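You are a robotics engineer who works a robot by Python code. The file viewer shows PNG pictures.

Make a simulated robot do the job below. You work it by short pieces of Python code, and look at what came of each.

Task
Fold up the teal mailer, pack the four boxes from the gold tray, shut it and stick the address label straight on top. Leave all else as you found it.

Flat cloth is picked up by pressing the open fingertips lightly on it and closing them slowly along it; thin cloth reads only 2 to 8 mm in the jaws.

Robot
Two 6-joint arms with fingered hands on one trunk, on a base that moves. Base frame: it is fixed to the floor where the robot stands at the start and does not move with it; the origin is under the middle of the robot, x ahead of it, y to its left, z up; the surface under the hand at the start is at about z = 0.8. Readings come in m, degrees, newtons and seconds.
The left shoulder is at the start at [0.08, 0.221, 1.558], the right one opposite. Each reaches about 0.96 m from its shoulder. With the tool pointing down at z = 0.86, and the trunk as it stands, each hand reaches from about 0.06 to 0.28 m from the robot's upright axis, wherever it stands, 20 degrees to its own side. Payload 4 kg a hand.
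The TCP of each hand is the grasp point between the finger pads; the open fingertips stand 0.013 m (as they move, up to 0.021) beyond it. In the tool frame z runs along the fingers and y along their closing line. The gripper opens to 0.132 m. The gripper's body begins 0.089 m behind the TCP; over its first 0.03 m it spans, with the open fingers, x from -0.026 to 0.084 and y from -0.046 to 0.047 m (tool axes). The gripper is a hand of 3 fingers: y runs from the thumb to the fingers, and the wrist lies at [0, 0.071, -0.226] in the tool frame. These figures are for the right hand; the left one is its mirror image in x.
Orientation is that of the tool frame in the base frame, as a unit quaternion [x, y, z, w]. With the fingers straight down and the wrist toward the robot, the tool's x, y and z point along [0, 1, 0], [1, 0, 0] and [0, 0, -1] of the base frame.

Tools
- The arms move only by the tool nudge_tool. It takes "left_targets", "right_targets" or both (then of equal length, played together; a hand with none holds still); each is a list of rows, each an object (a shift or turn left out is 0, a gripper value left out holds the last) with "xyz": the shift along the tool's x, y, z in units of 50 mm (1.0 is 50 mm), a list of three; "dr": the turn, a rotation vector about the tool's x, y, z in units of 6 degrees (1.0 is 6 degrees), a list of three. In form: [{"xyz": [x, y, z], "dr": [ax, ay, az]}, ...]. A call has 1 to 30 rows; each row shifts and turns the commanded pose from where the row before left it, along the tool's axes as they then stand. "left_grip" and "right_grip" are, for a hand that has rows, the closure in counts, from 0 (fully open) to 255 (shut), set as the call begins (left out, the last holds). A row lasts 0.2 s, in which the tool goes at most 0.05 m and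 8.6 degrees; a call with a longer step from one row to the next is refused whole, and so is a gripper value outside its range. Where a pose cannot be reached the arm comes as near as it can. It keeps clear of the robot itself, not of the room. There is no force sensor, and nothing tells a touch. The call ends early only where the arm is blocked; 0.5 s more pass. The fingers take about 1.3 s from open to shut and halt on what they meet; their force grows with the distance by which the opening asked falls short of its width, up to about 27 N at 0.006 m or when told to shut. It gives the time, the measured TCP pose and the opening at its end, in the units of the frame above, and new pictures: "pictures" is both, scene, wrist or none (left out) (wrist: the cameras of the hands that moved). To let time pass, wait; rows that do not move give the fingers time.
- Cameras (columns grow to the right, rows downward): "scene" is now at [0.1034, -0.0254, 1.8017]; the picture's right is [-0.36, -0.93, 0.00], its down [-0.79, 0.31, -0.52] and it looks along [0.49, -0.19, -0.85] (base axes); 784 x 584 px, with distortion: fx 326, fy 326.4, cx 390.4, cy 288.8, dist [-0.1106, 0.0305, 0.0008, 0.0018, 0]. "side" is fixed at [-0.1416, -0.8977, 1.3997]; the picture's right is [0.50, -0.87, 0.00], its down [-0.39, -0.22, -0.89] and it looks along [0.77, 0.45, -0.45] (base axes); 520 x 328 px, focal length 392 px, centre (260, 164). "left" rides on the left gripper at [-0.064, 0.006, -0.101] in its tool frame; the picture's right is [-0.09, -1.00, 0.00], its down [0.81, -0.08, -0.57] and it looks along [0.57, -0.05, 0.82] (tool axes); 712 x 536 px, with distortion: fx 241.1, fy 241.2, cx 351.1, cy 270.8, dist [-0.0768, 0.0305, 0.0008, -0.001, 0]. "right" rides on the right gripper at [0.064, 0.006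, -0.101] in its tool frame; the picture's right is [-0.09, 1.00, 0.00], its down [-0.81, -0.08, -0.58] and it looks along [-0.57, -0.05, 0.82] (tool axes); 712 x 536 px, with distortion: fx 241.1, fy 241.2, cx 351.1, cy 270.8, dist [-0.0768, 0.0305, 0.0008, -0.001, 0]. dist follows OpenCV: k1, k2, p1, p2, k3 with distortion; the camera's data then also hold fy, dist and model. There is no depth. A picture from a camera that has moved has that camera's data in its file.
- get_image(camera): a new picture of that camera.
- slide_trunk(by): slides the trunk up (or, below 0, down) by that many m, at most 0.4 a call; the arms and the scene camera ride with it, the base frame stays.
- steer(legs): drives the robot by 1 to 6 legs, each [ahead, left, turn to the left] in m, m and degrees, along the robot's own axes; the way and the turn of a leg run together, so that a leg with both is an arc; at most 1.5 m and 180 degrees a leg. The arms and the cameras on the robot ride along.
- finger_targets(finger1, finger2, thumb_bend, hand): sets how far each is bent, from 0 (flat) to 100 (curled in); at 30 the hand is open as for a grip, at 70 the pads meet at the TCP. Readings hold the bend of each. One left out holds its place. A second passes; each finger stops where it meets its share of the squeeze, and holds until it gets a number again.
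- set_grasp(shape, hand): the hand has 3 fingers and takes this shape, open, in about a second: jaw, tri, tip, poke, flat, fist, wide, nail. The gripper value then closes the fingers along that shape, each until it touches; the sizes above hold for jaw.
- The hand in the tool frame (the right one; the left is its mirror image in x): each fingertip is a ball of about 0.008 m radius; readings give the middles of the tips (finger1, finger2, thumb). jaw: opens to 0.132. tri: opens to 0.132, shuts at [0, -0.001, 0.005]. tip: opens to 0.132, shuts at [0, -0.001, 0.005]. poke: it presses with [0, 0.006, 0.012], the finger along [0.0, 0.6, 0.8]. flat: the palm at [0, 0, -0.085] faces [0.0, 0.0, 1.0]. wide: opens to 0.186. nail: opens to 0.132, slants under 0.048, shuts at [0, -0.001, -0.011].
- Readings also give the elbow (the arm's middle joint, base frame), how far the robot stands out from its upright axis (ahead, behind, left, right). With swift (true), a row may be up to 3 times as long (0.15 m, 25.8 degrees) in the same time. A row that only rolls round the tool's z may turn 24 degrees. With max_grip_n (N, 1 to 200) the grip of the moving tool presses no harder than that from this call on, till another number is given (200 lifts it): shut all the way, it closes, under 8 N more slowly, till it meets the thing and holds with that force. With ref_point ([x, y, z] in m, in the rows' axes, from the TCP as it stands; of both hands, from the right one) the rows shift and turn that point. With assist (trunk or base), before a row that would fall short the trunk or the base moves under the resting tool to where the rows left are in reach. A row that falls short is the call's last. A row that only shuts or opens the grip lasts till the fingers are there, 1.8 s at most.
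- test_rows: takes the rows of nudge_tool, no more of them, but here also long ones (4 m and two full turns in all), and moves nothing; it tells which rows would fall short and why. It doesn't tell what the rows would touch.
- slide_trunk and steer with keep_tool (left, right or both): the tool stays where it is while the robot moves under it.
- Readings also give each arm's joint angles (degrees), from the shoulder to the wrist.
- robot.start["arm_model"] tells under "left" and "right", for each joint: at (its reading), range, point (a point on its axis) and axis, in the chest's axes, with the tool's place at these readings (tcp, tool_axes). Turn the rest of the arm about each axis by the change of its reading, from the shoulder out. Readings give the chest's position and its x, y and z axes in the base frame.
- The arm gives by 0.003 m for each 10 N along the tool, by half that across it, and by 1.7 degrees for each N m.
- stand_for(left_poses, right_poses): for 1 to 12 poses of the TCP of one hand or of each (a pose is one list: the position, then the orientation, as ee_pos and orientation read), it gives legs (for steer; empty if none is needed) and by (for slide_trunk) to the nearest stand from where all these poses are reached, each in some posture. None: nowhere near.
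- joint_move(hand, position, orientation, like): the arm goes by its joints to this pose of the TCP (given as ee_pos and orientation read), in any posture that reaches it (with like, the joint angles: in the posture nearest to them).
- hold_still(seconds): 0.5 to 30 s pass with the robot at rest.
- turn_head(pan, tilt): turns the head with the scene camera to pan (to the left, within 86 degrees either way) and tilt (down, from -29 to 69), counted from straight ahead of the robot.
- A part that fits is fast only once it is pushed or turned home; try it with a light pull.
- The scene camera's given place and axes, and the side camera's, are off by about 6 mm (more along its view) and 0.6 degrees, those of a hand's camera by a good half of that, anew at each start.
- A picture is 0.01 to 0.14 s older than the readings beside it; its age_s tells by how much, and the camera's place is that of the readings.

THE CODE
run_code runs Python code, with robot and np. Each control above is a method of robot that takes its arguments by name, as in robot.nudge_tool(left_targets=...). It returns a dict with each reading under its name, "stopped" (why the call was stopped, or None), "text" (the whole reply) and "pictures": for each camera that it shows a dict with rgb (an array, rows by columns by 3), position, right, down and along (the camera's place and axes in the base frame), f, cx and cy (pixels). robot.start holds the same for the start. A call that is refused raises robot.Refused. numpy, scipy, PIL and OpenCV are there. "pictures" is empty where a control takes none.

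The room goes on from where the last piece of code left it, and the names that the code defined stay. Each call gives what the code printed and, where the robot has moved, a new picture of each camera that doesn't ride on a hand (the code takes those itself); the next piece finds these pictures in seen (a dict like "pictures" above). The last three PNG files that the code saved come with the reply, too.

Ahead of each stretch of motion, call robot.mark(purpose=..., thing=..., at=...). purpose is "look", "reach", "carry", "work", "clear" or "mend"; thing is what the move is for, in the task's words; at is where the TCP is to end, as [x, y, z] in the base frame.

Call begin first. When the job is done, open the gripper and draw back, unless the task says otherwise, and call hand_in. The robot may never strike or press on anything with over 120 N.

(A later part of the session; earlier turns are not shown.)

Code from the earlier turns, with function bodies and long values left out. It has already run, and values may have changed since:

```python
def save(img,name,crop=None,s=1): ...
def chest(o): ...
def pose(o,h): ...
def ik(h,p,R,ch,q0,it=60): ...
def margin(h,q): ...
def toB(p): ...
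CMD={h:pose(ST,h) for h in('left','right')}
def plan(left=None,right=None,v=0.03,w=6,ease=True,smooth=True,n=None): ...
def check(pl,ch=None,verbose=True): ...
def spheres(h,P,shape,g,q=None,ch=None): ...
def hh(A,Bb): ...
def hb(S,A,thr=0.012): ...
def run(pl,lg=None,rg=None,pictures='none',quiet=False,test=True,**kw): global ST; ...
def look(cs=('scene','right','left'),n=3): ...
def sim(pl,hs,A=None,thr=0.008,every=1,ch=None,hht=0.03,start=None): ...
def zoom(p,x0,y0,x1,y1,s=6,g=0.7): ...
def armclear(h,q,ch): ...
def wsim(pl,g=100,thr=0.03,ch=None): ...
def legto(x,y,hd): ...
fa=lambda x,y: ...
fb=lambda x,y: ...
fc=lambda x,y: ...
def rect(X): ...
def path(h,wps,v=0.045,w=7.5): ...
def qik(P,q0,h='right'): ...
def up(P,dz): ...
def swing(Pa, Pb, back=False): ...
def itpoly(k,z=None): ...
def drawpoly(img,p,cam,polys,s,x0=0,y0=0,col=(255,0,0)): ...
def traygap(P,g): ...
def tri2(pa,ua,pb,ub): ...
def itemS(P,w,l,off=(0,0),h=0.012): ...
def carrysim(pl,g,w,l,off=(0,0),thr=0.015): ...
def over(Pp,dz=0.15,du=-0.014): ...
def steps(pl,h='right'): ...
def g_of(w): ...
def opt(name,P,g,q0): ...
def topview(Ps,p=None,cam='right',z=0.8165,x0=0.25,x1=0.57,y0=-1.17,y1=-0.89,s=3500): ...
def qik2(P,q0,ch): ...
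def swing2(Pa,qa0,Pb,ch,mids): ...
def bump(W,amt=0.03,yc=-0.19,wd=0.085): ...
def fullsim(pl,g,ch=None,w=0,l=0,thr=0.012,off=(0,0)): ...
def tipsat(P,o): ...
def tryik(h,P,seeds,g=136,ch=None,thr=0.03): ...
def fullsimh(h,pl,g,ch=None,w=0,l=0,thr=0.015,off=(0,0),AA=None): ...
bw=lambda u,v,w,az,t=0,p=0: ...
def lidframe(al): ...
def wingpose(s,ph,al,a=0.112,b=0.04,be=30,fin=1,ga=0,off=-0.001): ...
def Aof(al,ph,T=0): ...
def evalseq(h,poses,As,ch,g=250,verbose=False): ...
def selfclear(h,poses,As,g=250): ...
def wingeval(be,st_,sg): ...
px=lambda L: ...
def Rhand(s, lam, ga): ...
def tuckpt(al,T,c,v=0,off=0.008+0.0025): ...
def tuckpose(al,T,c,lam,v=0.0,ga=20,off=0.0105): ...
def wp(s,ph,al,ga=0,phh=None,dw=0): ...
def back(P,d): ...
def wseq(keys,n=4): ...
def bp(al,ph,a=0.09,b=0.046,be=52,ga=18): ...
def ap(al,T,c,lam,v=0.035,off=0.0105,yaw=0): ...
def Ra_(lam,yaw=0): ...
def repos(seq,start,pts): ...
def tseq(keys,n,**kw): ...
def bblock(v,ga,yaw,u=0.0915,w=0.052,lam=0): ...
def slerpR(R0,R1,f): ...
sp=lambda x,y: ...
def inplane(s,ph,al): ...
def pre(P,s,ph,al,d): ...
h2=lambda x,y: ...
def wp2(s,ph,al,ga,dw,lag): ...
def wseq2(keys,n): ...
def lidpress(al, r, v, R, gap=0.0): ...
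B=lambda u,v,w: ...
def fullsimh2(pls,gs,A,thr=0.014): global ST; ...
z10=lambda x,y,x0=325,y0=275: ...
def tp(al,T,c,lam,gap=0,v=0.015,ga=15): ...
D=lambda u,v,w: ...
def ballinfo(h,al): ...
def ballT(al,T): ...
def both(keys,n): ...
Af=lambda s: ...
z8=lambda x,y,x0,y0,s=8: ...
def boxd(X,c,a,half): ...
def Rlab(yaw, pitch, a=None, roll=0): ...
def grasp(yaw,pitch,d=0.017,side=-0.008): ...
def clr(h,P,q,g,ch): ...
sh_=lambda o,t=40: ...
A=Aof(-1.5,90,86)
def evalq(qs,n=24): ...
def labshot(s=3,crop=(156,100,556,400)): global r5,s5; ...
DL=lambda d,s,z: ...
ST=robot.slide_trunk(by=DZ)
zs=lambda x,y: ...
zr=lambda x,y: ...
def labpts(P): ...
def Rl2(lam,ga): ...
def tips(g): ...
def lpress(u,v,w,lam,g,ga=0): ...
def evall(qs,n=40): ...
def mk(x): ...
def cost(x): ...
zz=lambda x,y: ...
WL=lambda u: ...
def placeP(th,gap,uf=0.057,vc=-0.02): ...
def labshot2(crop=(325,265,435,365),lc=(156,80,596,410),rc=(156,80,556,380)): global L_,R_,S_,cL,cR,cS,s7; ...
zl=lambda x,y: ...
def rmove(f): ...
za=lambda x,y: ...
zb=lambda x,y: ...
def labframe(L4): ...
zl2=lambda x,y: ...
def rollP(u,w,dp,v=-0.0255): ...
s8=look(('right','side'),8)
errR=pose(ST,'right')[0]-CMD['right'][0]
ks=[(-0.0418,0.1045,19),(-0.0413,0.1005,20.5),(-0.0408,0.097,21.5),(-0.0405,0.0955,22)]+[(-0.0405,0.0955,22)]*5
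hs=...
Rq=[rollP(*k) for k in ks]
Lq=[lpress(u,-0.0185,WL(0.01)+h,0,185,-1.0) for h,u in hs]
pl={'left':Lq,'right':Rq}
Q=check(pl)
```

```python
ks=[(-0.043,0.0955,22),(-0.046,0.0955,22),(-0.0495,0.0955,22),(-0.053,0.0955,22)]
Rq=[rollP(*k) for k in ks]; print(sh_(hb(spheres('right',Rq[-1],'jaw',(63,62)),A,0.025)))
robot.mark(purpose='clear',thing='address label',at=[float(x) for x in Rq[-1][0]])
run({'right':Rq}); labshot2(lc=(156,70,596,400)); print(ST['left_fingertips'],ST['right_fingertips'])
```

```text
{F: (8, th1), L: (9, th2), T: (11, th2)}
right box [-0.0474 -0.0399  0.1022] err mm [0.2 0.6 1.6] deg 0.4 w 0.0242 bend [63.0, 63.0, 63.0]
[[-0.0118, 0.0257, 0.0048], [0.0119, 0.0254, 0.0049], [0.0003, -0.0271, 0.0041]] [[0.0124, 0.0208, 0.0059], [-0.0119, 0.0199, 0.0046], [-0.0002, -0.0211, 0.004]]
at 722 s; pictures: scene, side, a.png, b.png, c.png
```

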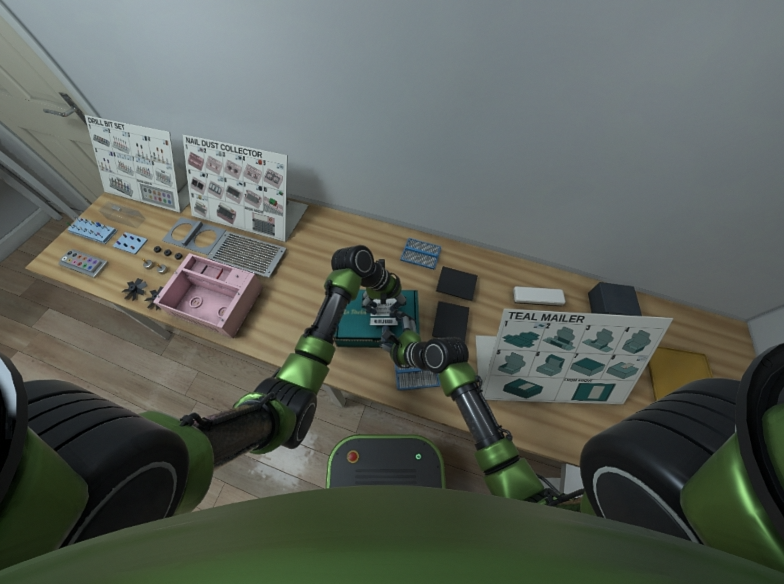

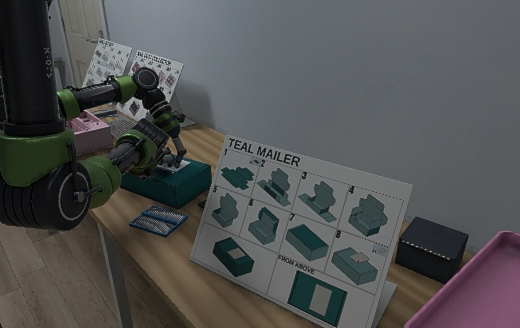

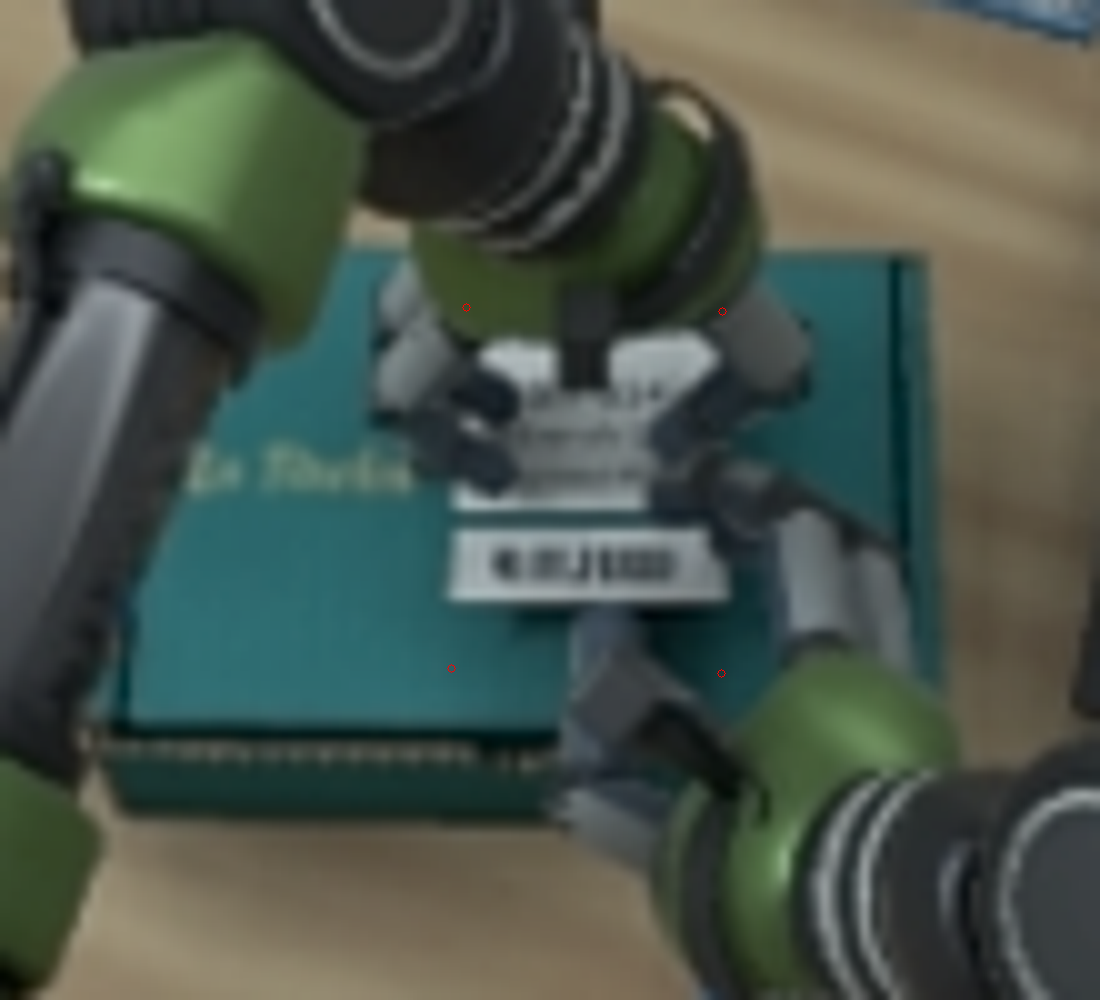

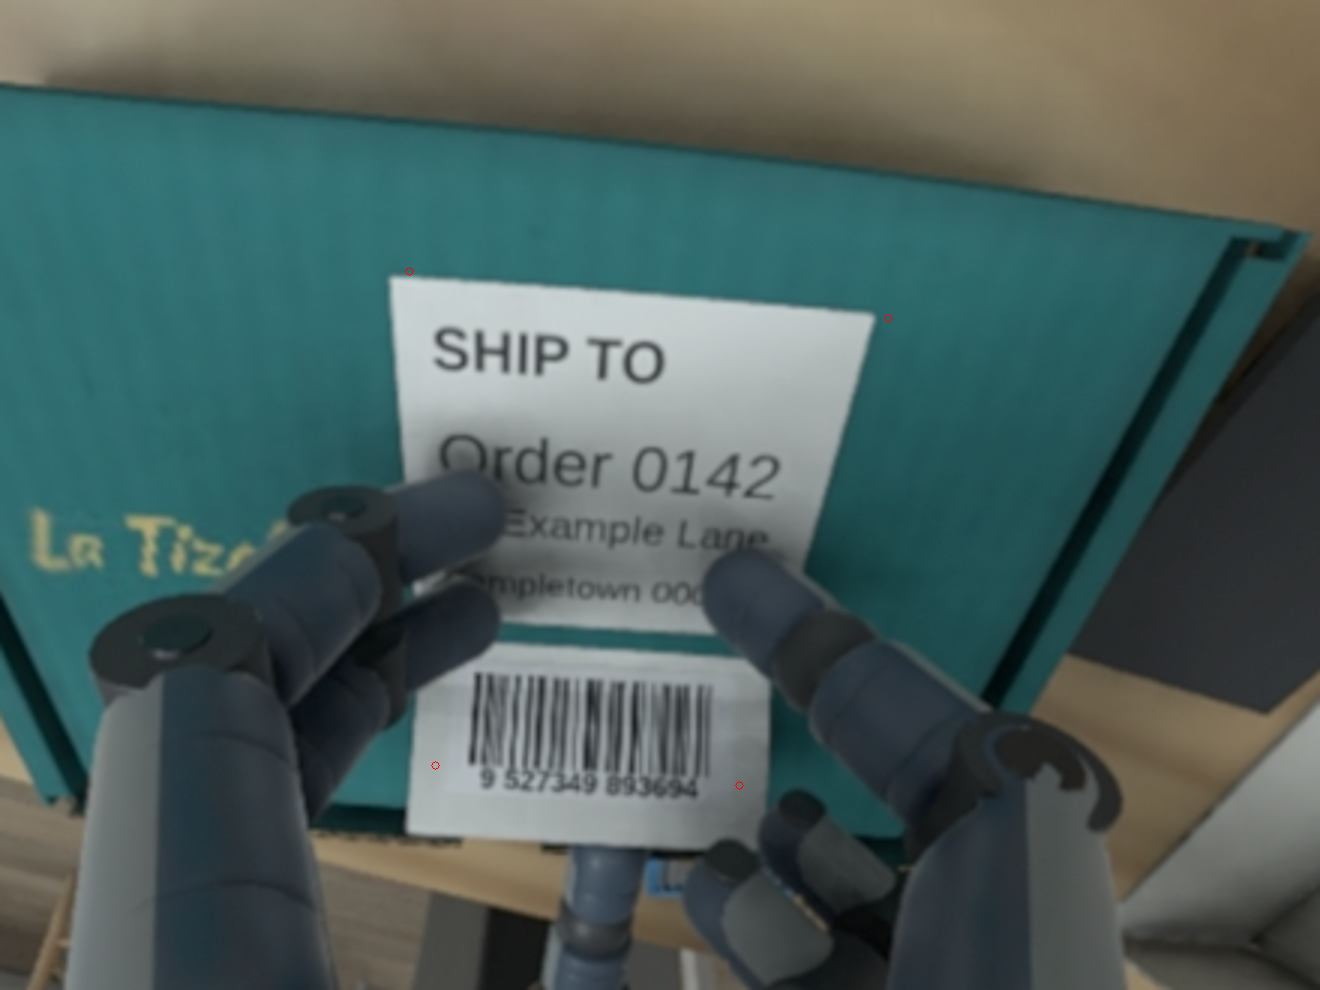

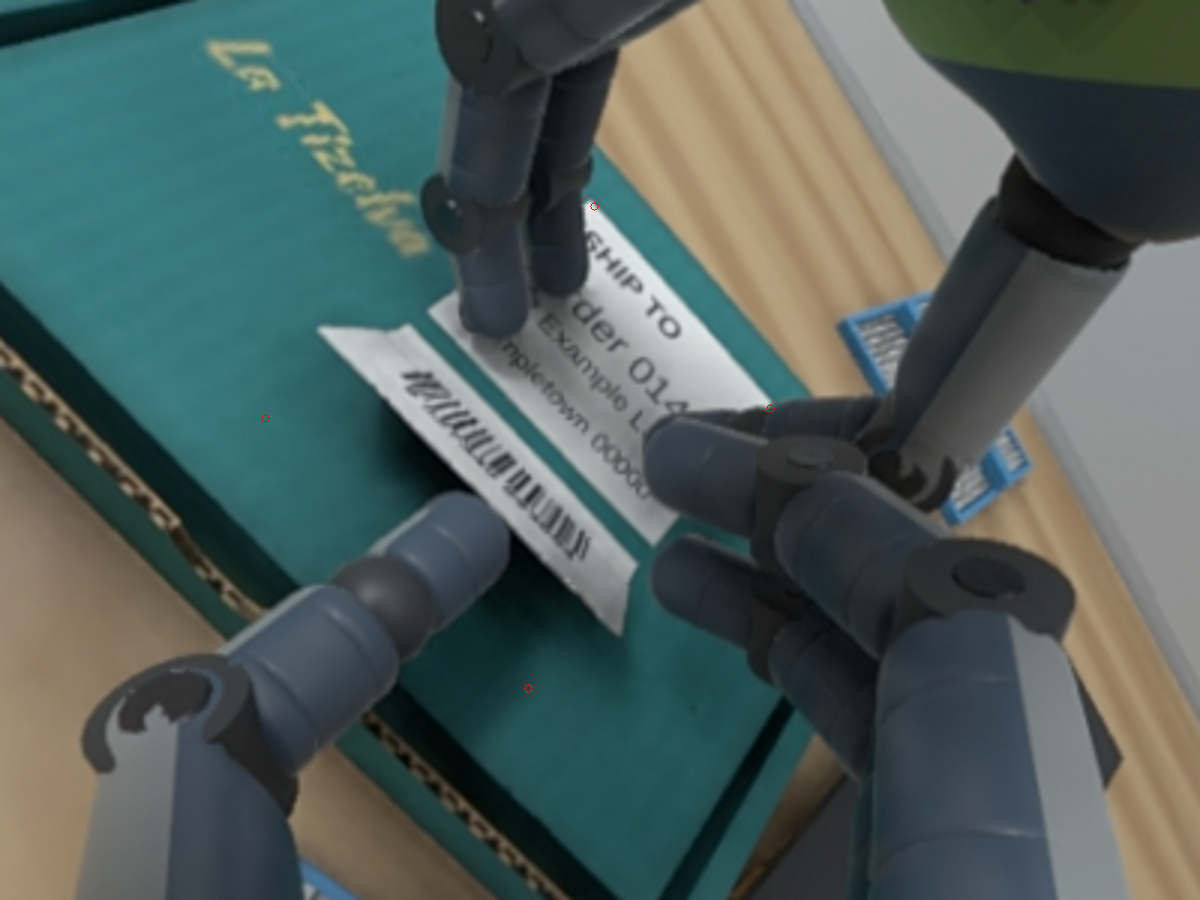

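```python
P0=CMD['right']
dl=[(-0.005,0,0.0005),(-0.012,0,0.002),(-0.022,-0.001,0.007),(-0.034,-0.004,0.016),(-0.045,-0.009,0.028),(-0.054,-0.014,0.040),(-0.058,-0.017,0.046)]
pl={'right':[(P0[0]+D(*d),P0[1]) for d in dl]}
sim(pl,{'left':('jaw',185,185),'right':('jaw',208,208)},A,thr=0.012)
robot.mark(purpose='clear',thing='address label',at=[float(x) for x in pl['right'][-1][0]])
run(pl); labshot2(lc=(156,70,596,400)); s8=look(('side',),8); save(zoom(s8['side'],115,130,215,210,12,0.7),'a.png')
```

```text
right rows 7 min margin 28 max err 0.0002 max joint step 3 end q [-23. -28.   0. 119.  33. -63.  30.]
0  R{F: (9, th1), L: (10, th2), T: (11, th2)}
1  R{F: (11, th2), L: (12, th2), T: (12, th2)}
right box [-0.1069 -0.058   0.1474] err mm [-1.3 -0.5  0.8] deg 0.4 w 0.0242 bend [63.0, 63.0, 63.0]
at 724 s; pictures: scene, side, b.png, c.png, a.png
```

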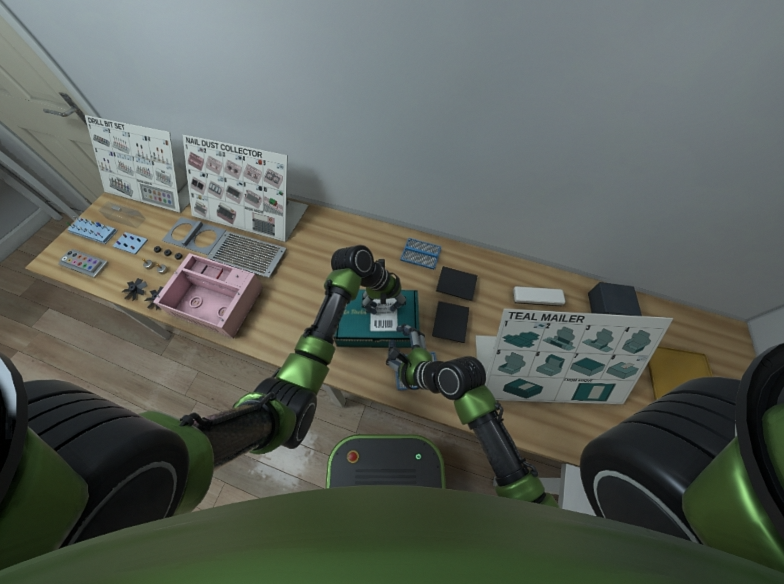

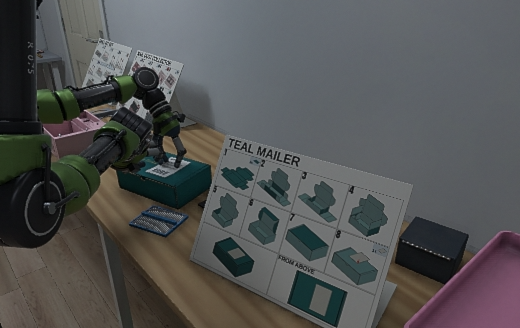

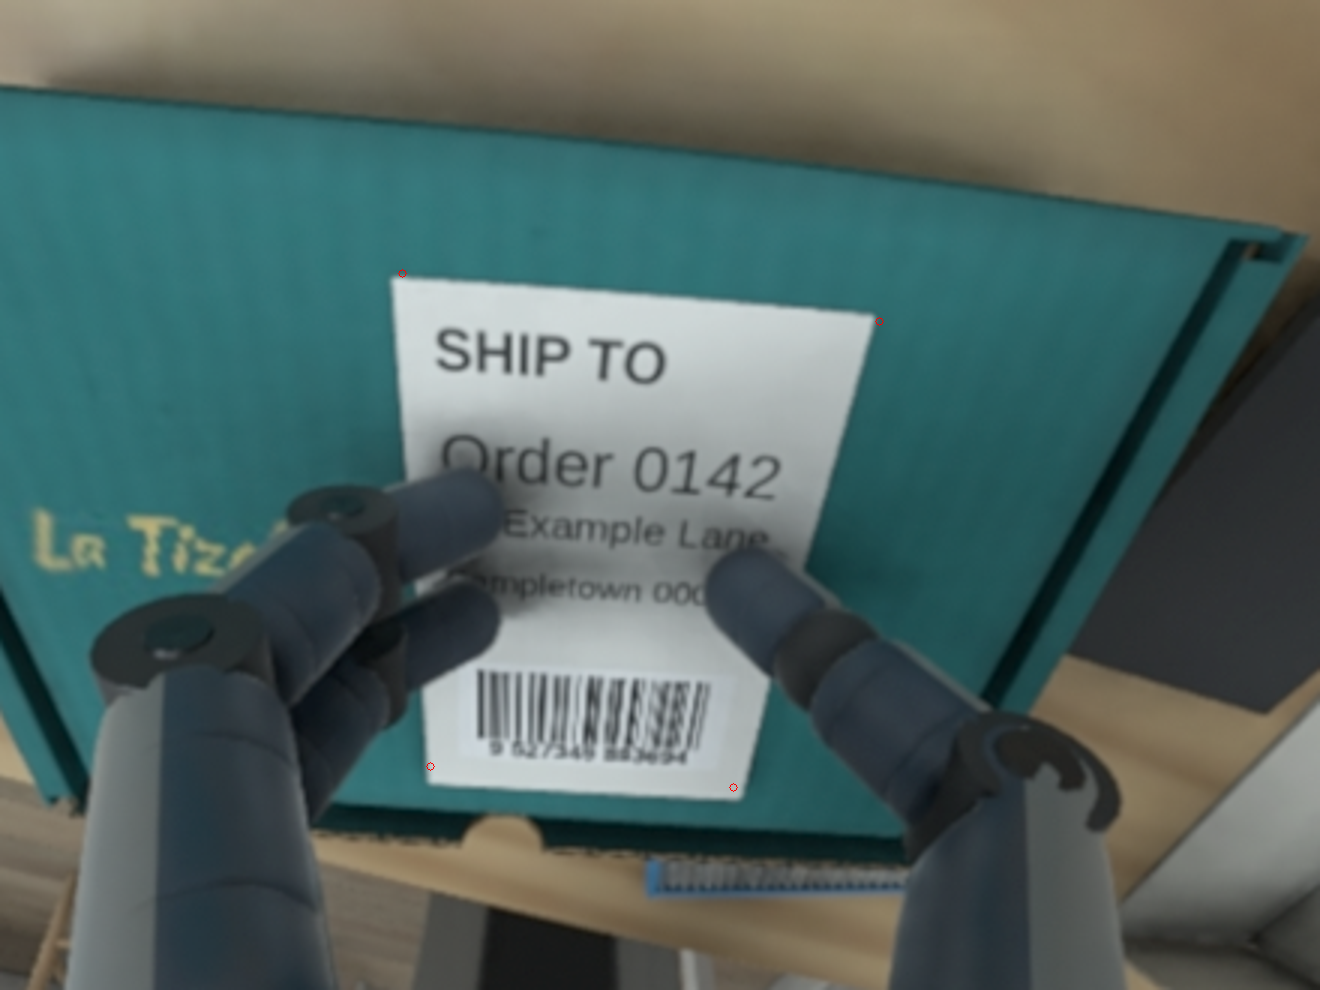

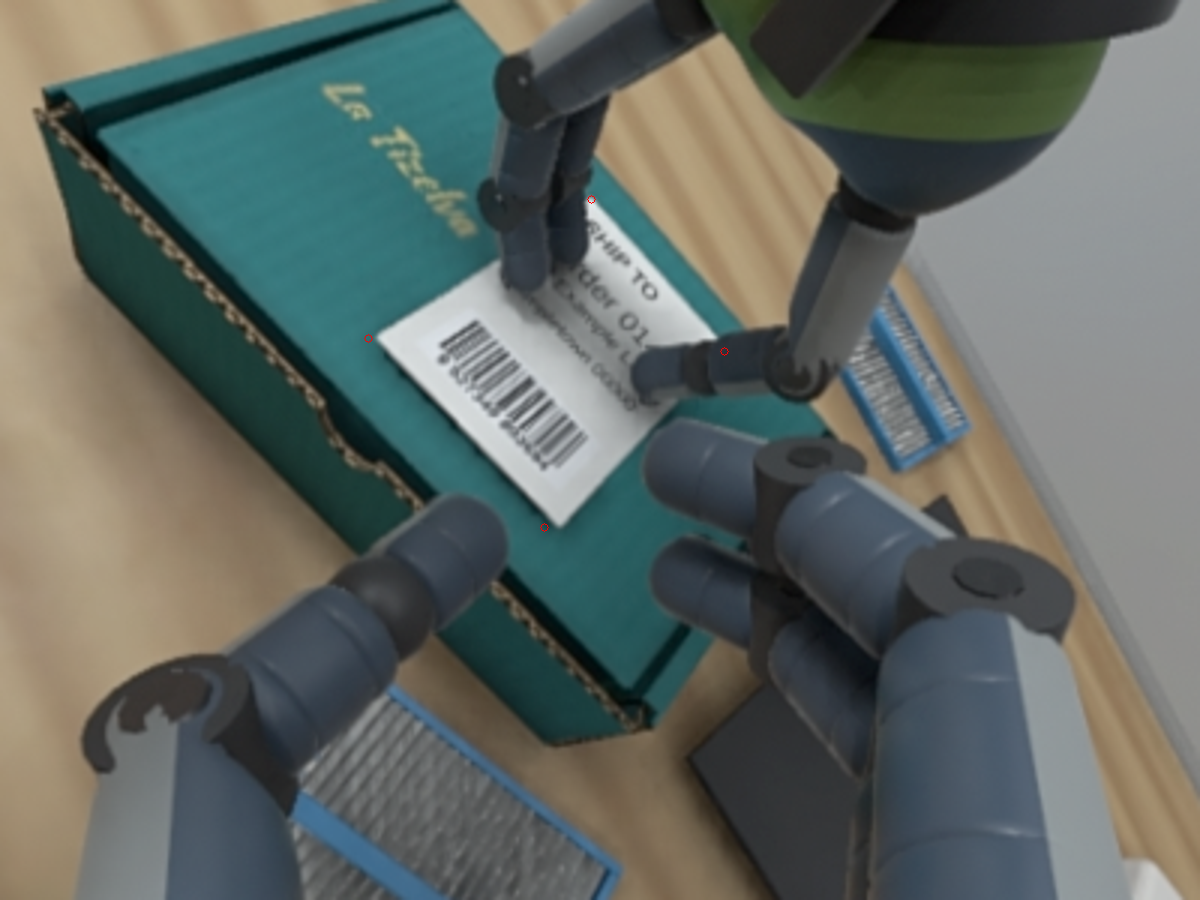

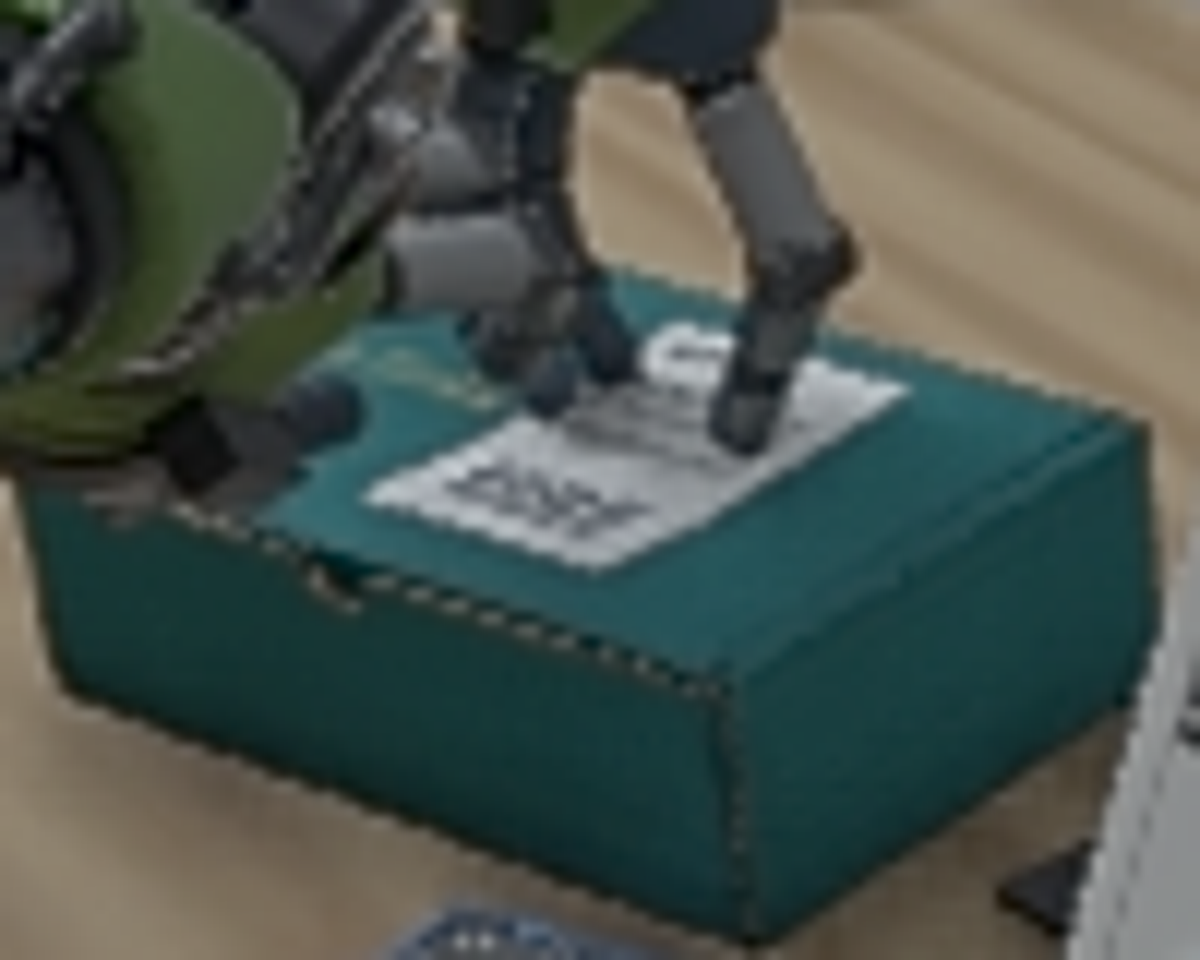

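```python
def dab(u,v,g,h): return lpress(u-0.006,v,WL(u)+h,1.5,g,-1.0)
Lq=[dab(0.010,-0.0185,185,0.004),dab(0.004,-0.0185,185,0.016),dab(-0.012,-0.0185,185,0.023),dab(-0.028,-0.0185,185,0.020),dab(-0.035,-0.0185,185,0.012),dab(-0.036,-0.0185,185,0.004),dab(-0.036,-0.0185,185,-0.001),dab(-0.036,-0.0185,185,-0.003),dab(-0.036,-0.0185,185,-0.003),dab(-0.036,-0.0185,185,-0.003)]
P0=CMD['right']; RE=(P0[0]+D(-0.03,-0.07,0.10),P0[1])
Rq=plan(right=[(P0[0]+D(-0.02,-0.025,0.04),P0[1]),RE],n=8)['right']+[RE]*2
pl={'left':Lq,'right':Rq}; print(toB(tips(185)@Lq[-1][1].T+Lq[-1][0]).round(4).tolist())
Q=check(pl); ok=True
for i in range(10):
    Sl=spheres('left',Lq[i],'jaw',185,Q['left'][i]); Sr=spheres('right',Rq[i],'jaw',max(100,208-39*(i+1)),Q['right'][i]); d=hh(Sl,Sr); b=hb(Sr,A,0.015); o=sh_(clr('right',Rq[i],Q['right'][i],100,chest(ST)),50)
    if d[0]<0.04 or b or o!='{}': print(i,d,sh_(b),o)
```

```text
[[-0.048, 0.0081, 0.0741], [-0.024, 0.0081, 0.0747], [-0.036, -0.0451, 0.0745]]
left rows 10 min margin 30 max err 0.0001 max joint step 4 end q [-20.   5.   0.  90.  36. -81. 108.]
right rows 10 min margin 7 max err 0.0001 max joint step 4 end q [ -3. -35.   0. 140.  38. -85.  22.]
at 724 s; pictures: none, as the robot has not moved
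```

```python
RE=(P0[0]+D(-0.005,-0.075,0.09),P0[1])
Rq=plan(right=[(P0[0]+D(-0.012,-0.028,0.04),P0[1]),RE],n=8)['right']+[RE]*2
pl={'left':Lq,'right':Rq}; Q=check(pl)
ds=[hh(spheres('left',Lq[i],'jaw',185,Q['left'][i]),spheres('right',Rq[i],'jaw',max(60,208-39*(i+1)),Q['right'][i]))[0] for i in range(10)]
print(min(ds),sh_(clr('right',RE,Q['right'][-1],60,chest(ST)),70),[sh_(hb(spheres('right',Rq[i],'jaw',max(60,208-39*(i+1))),A,0.02)) for i in range(4)])
if min(ds)>0.025:
    robot.mark(purpose='work',thing='address label',at=[float(x) for x in Lq[-1][0]])
    run(pl,rg=60); labshot2(lc=(156,10,596,340),rc=(100,0,556,342))
```

```text
left rows 10 min margin 30 max err 0.0001 max joint step 4 end q [-20.   5.   0.  90.  36. -81. 108.]
right rows 10 min margin 11 max err 0.0001 max joint step 4 end q [ -1. -31.   0. 136.  39. -87.  21.]
0.054 {} ['{}', '{}', '{}', '{}']
left box [-0.0363 -0.021   0.083 ] err mm [-0.2 -2.9  4. ] deg 0.3 w 0.0372 bend [59.0, 59.0, 59.0]
right box [-0.1118 -0.1327  0.2371] err mm [-1.2 -0.3  0.5] deg 0.3 w 0.1015 bend [39.0, 40.0, 39.0]
at 726 s; pictures: scene, side, a.png, b.png, c.png
```

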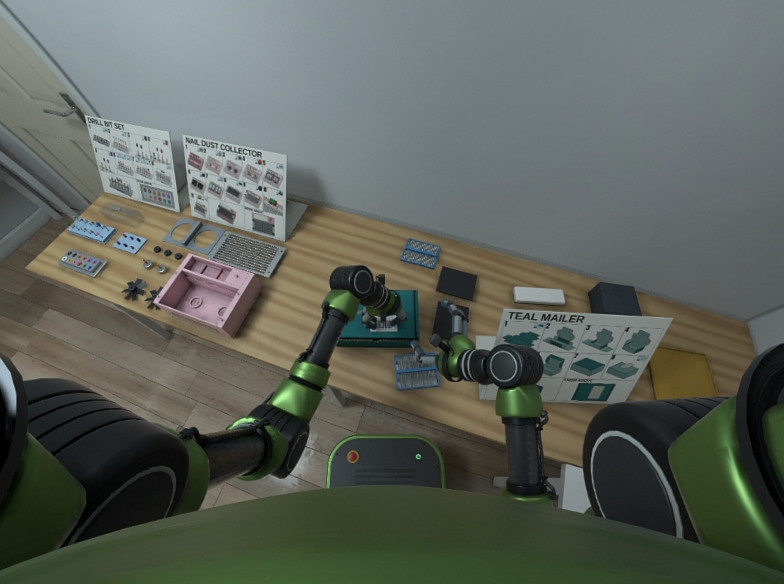

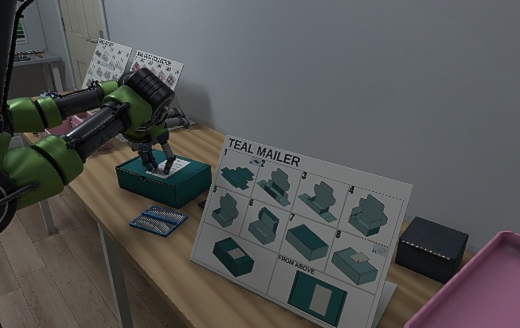

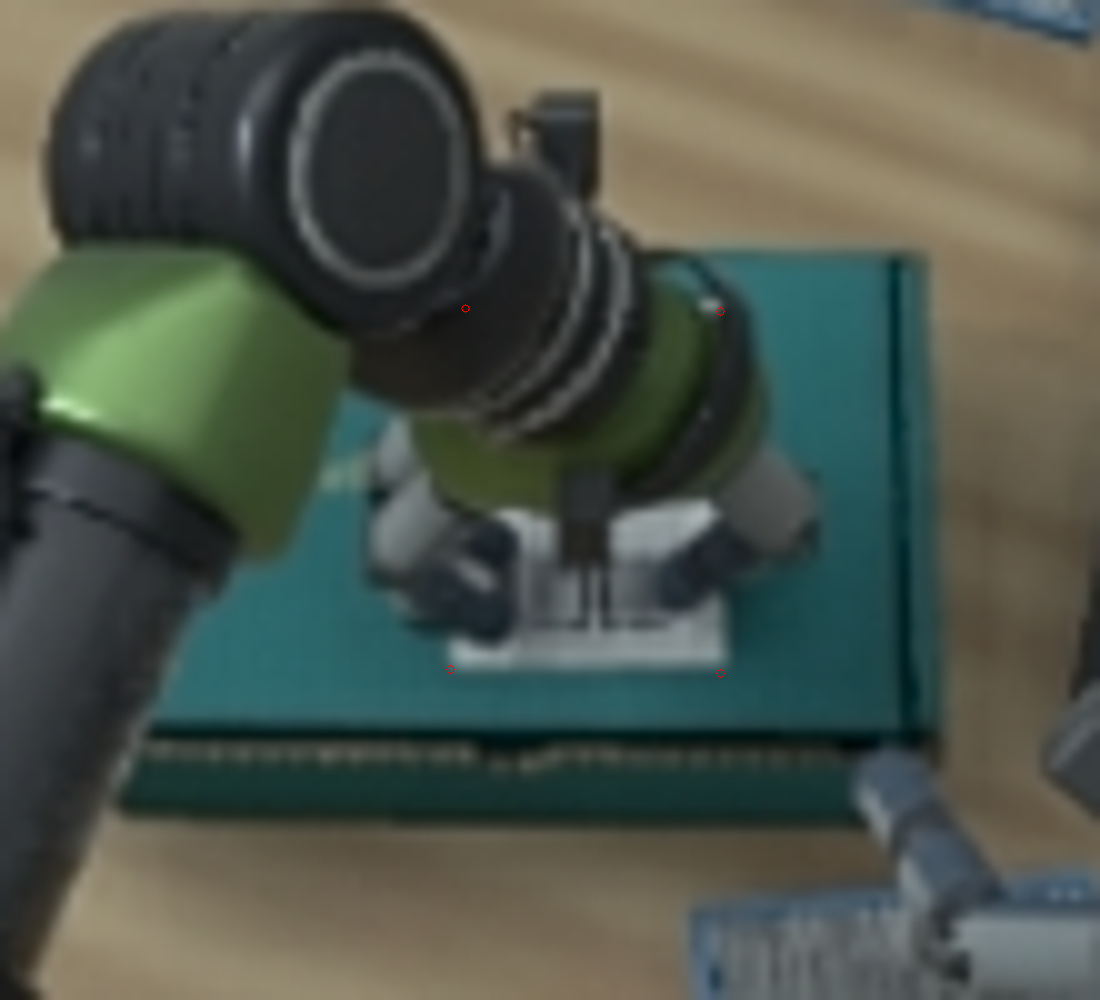

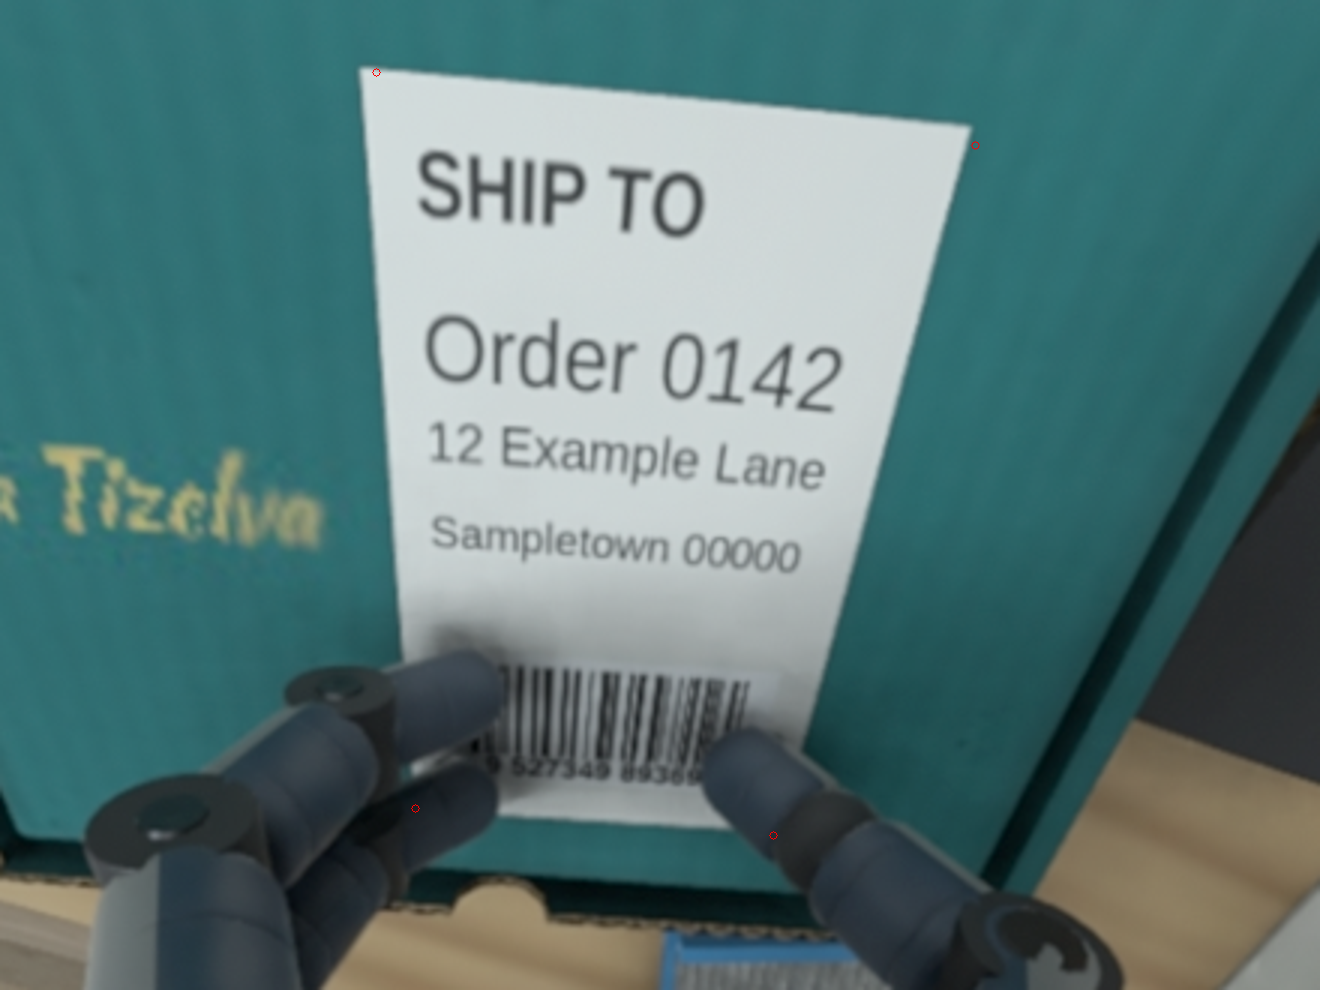

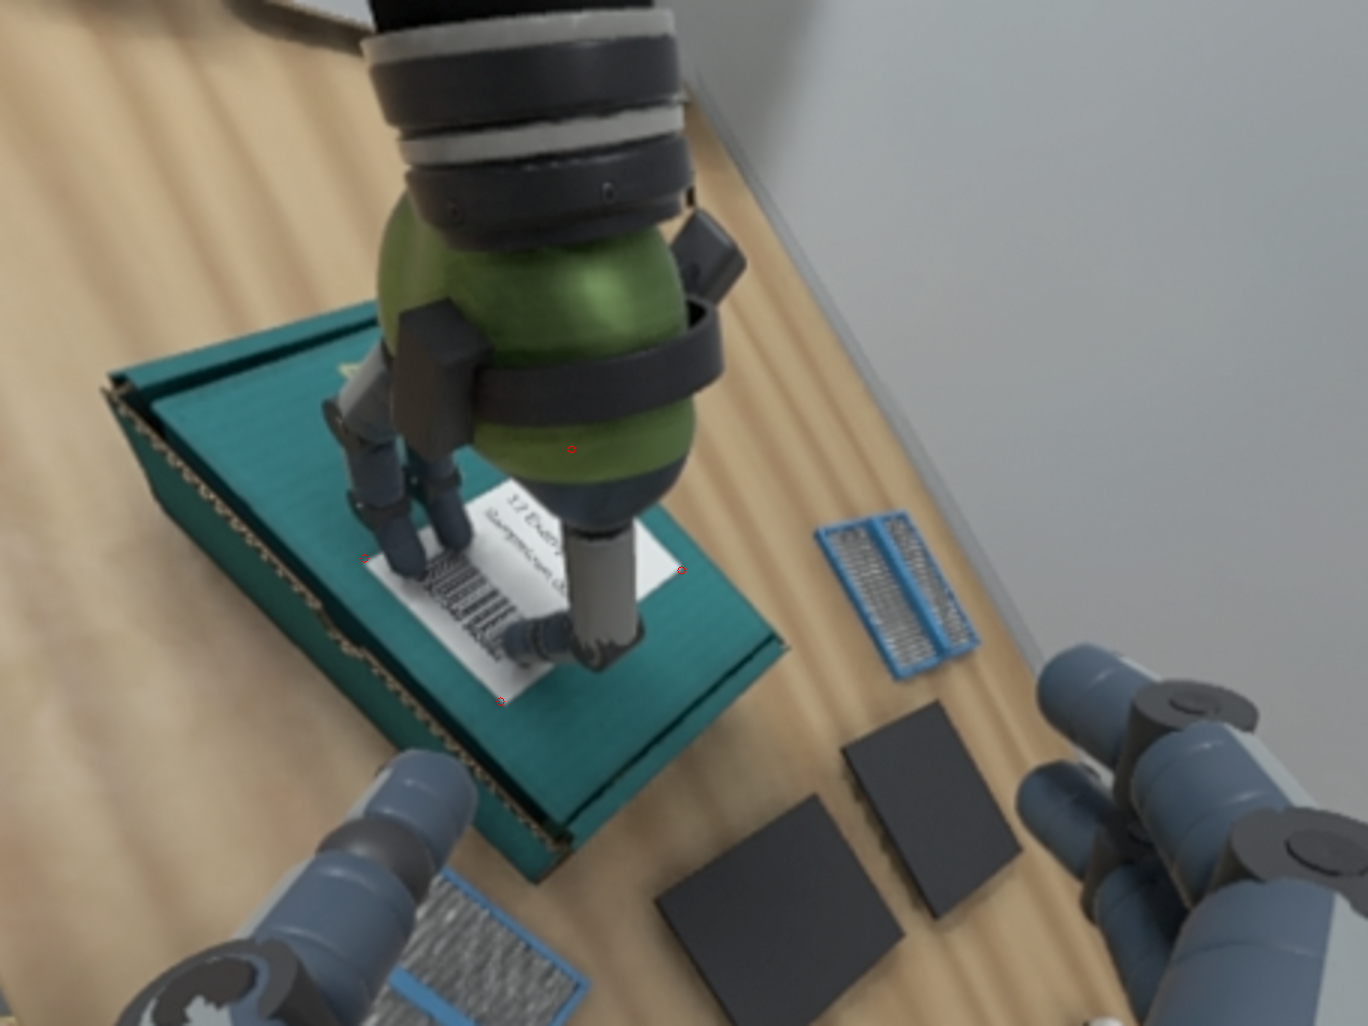

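```python
g2=222; vv=-0.032; Lq=[dab(-0.036,-0.019,185,0.006),dab(-0.038,-0.025,200,0.014)]
for k,u in enumerate((-0.040,-0.002,0.041)):
    if k: Lq+=[dab(up_+0.002,vv,g2,0.007),dab((up_+u)/2,vv,g2,0.013)]
    Lq+=[dab(u,vv,g2,0.008),dab(u,vv,g2,0.0),dab(u,vv,g2,-0.003),dab(u,vv,g2,-0.003),dab(u,vv,g2,-0.003)]; up_=u
pl={'left':Lq}; print(len(Lq),steps(pl,'left'),toB(tips(g2)@Lq[-1][1].T+Lq[-1][0]).round(4).tolist()); Q=check(pl)
Sr=spheres('right',CMD['right'],'jaw',60,ST['right_joint angles']); dm=min(hh(spheres('left',P,'jaw',g2,q),Sr)[0] for P,q in zip(Lq,Q['left'])); print(dm)
if dm>0.025:
    robot.mark(purpose='work',thing='address label',at=[float(x) for x in Lq[-1][0]])
    run(pl,lg=g2); labshot2(lc=(156,130,596,460),rc=(100,0,556,342))
```

```text
21 (np.float64(0.0219), np.float64(0.0)) [[0.029, -0.015, 0.0764], [0.053, -0.015, 0.0771], [0.041, -0.049, 0.0771]]
left rows 21 min margin 32 max err 0.0001 max joint step 5 end q [-19.  17.   0.  74.  37. -79. 105.]
0.0701
left box [ 0.0408 -0.031   0.0855] err mm [-0.1  0.6  4. ] deg 0.3 w 0.018 bend [65.0, 65.0, 65.0]
at 731 s; pictures: scene, side, a.png, b.png, c.png
```

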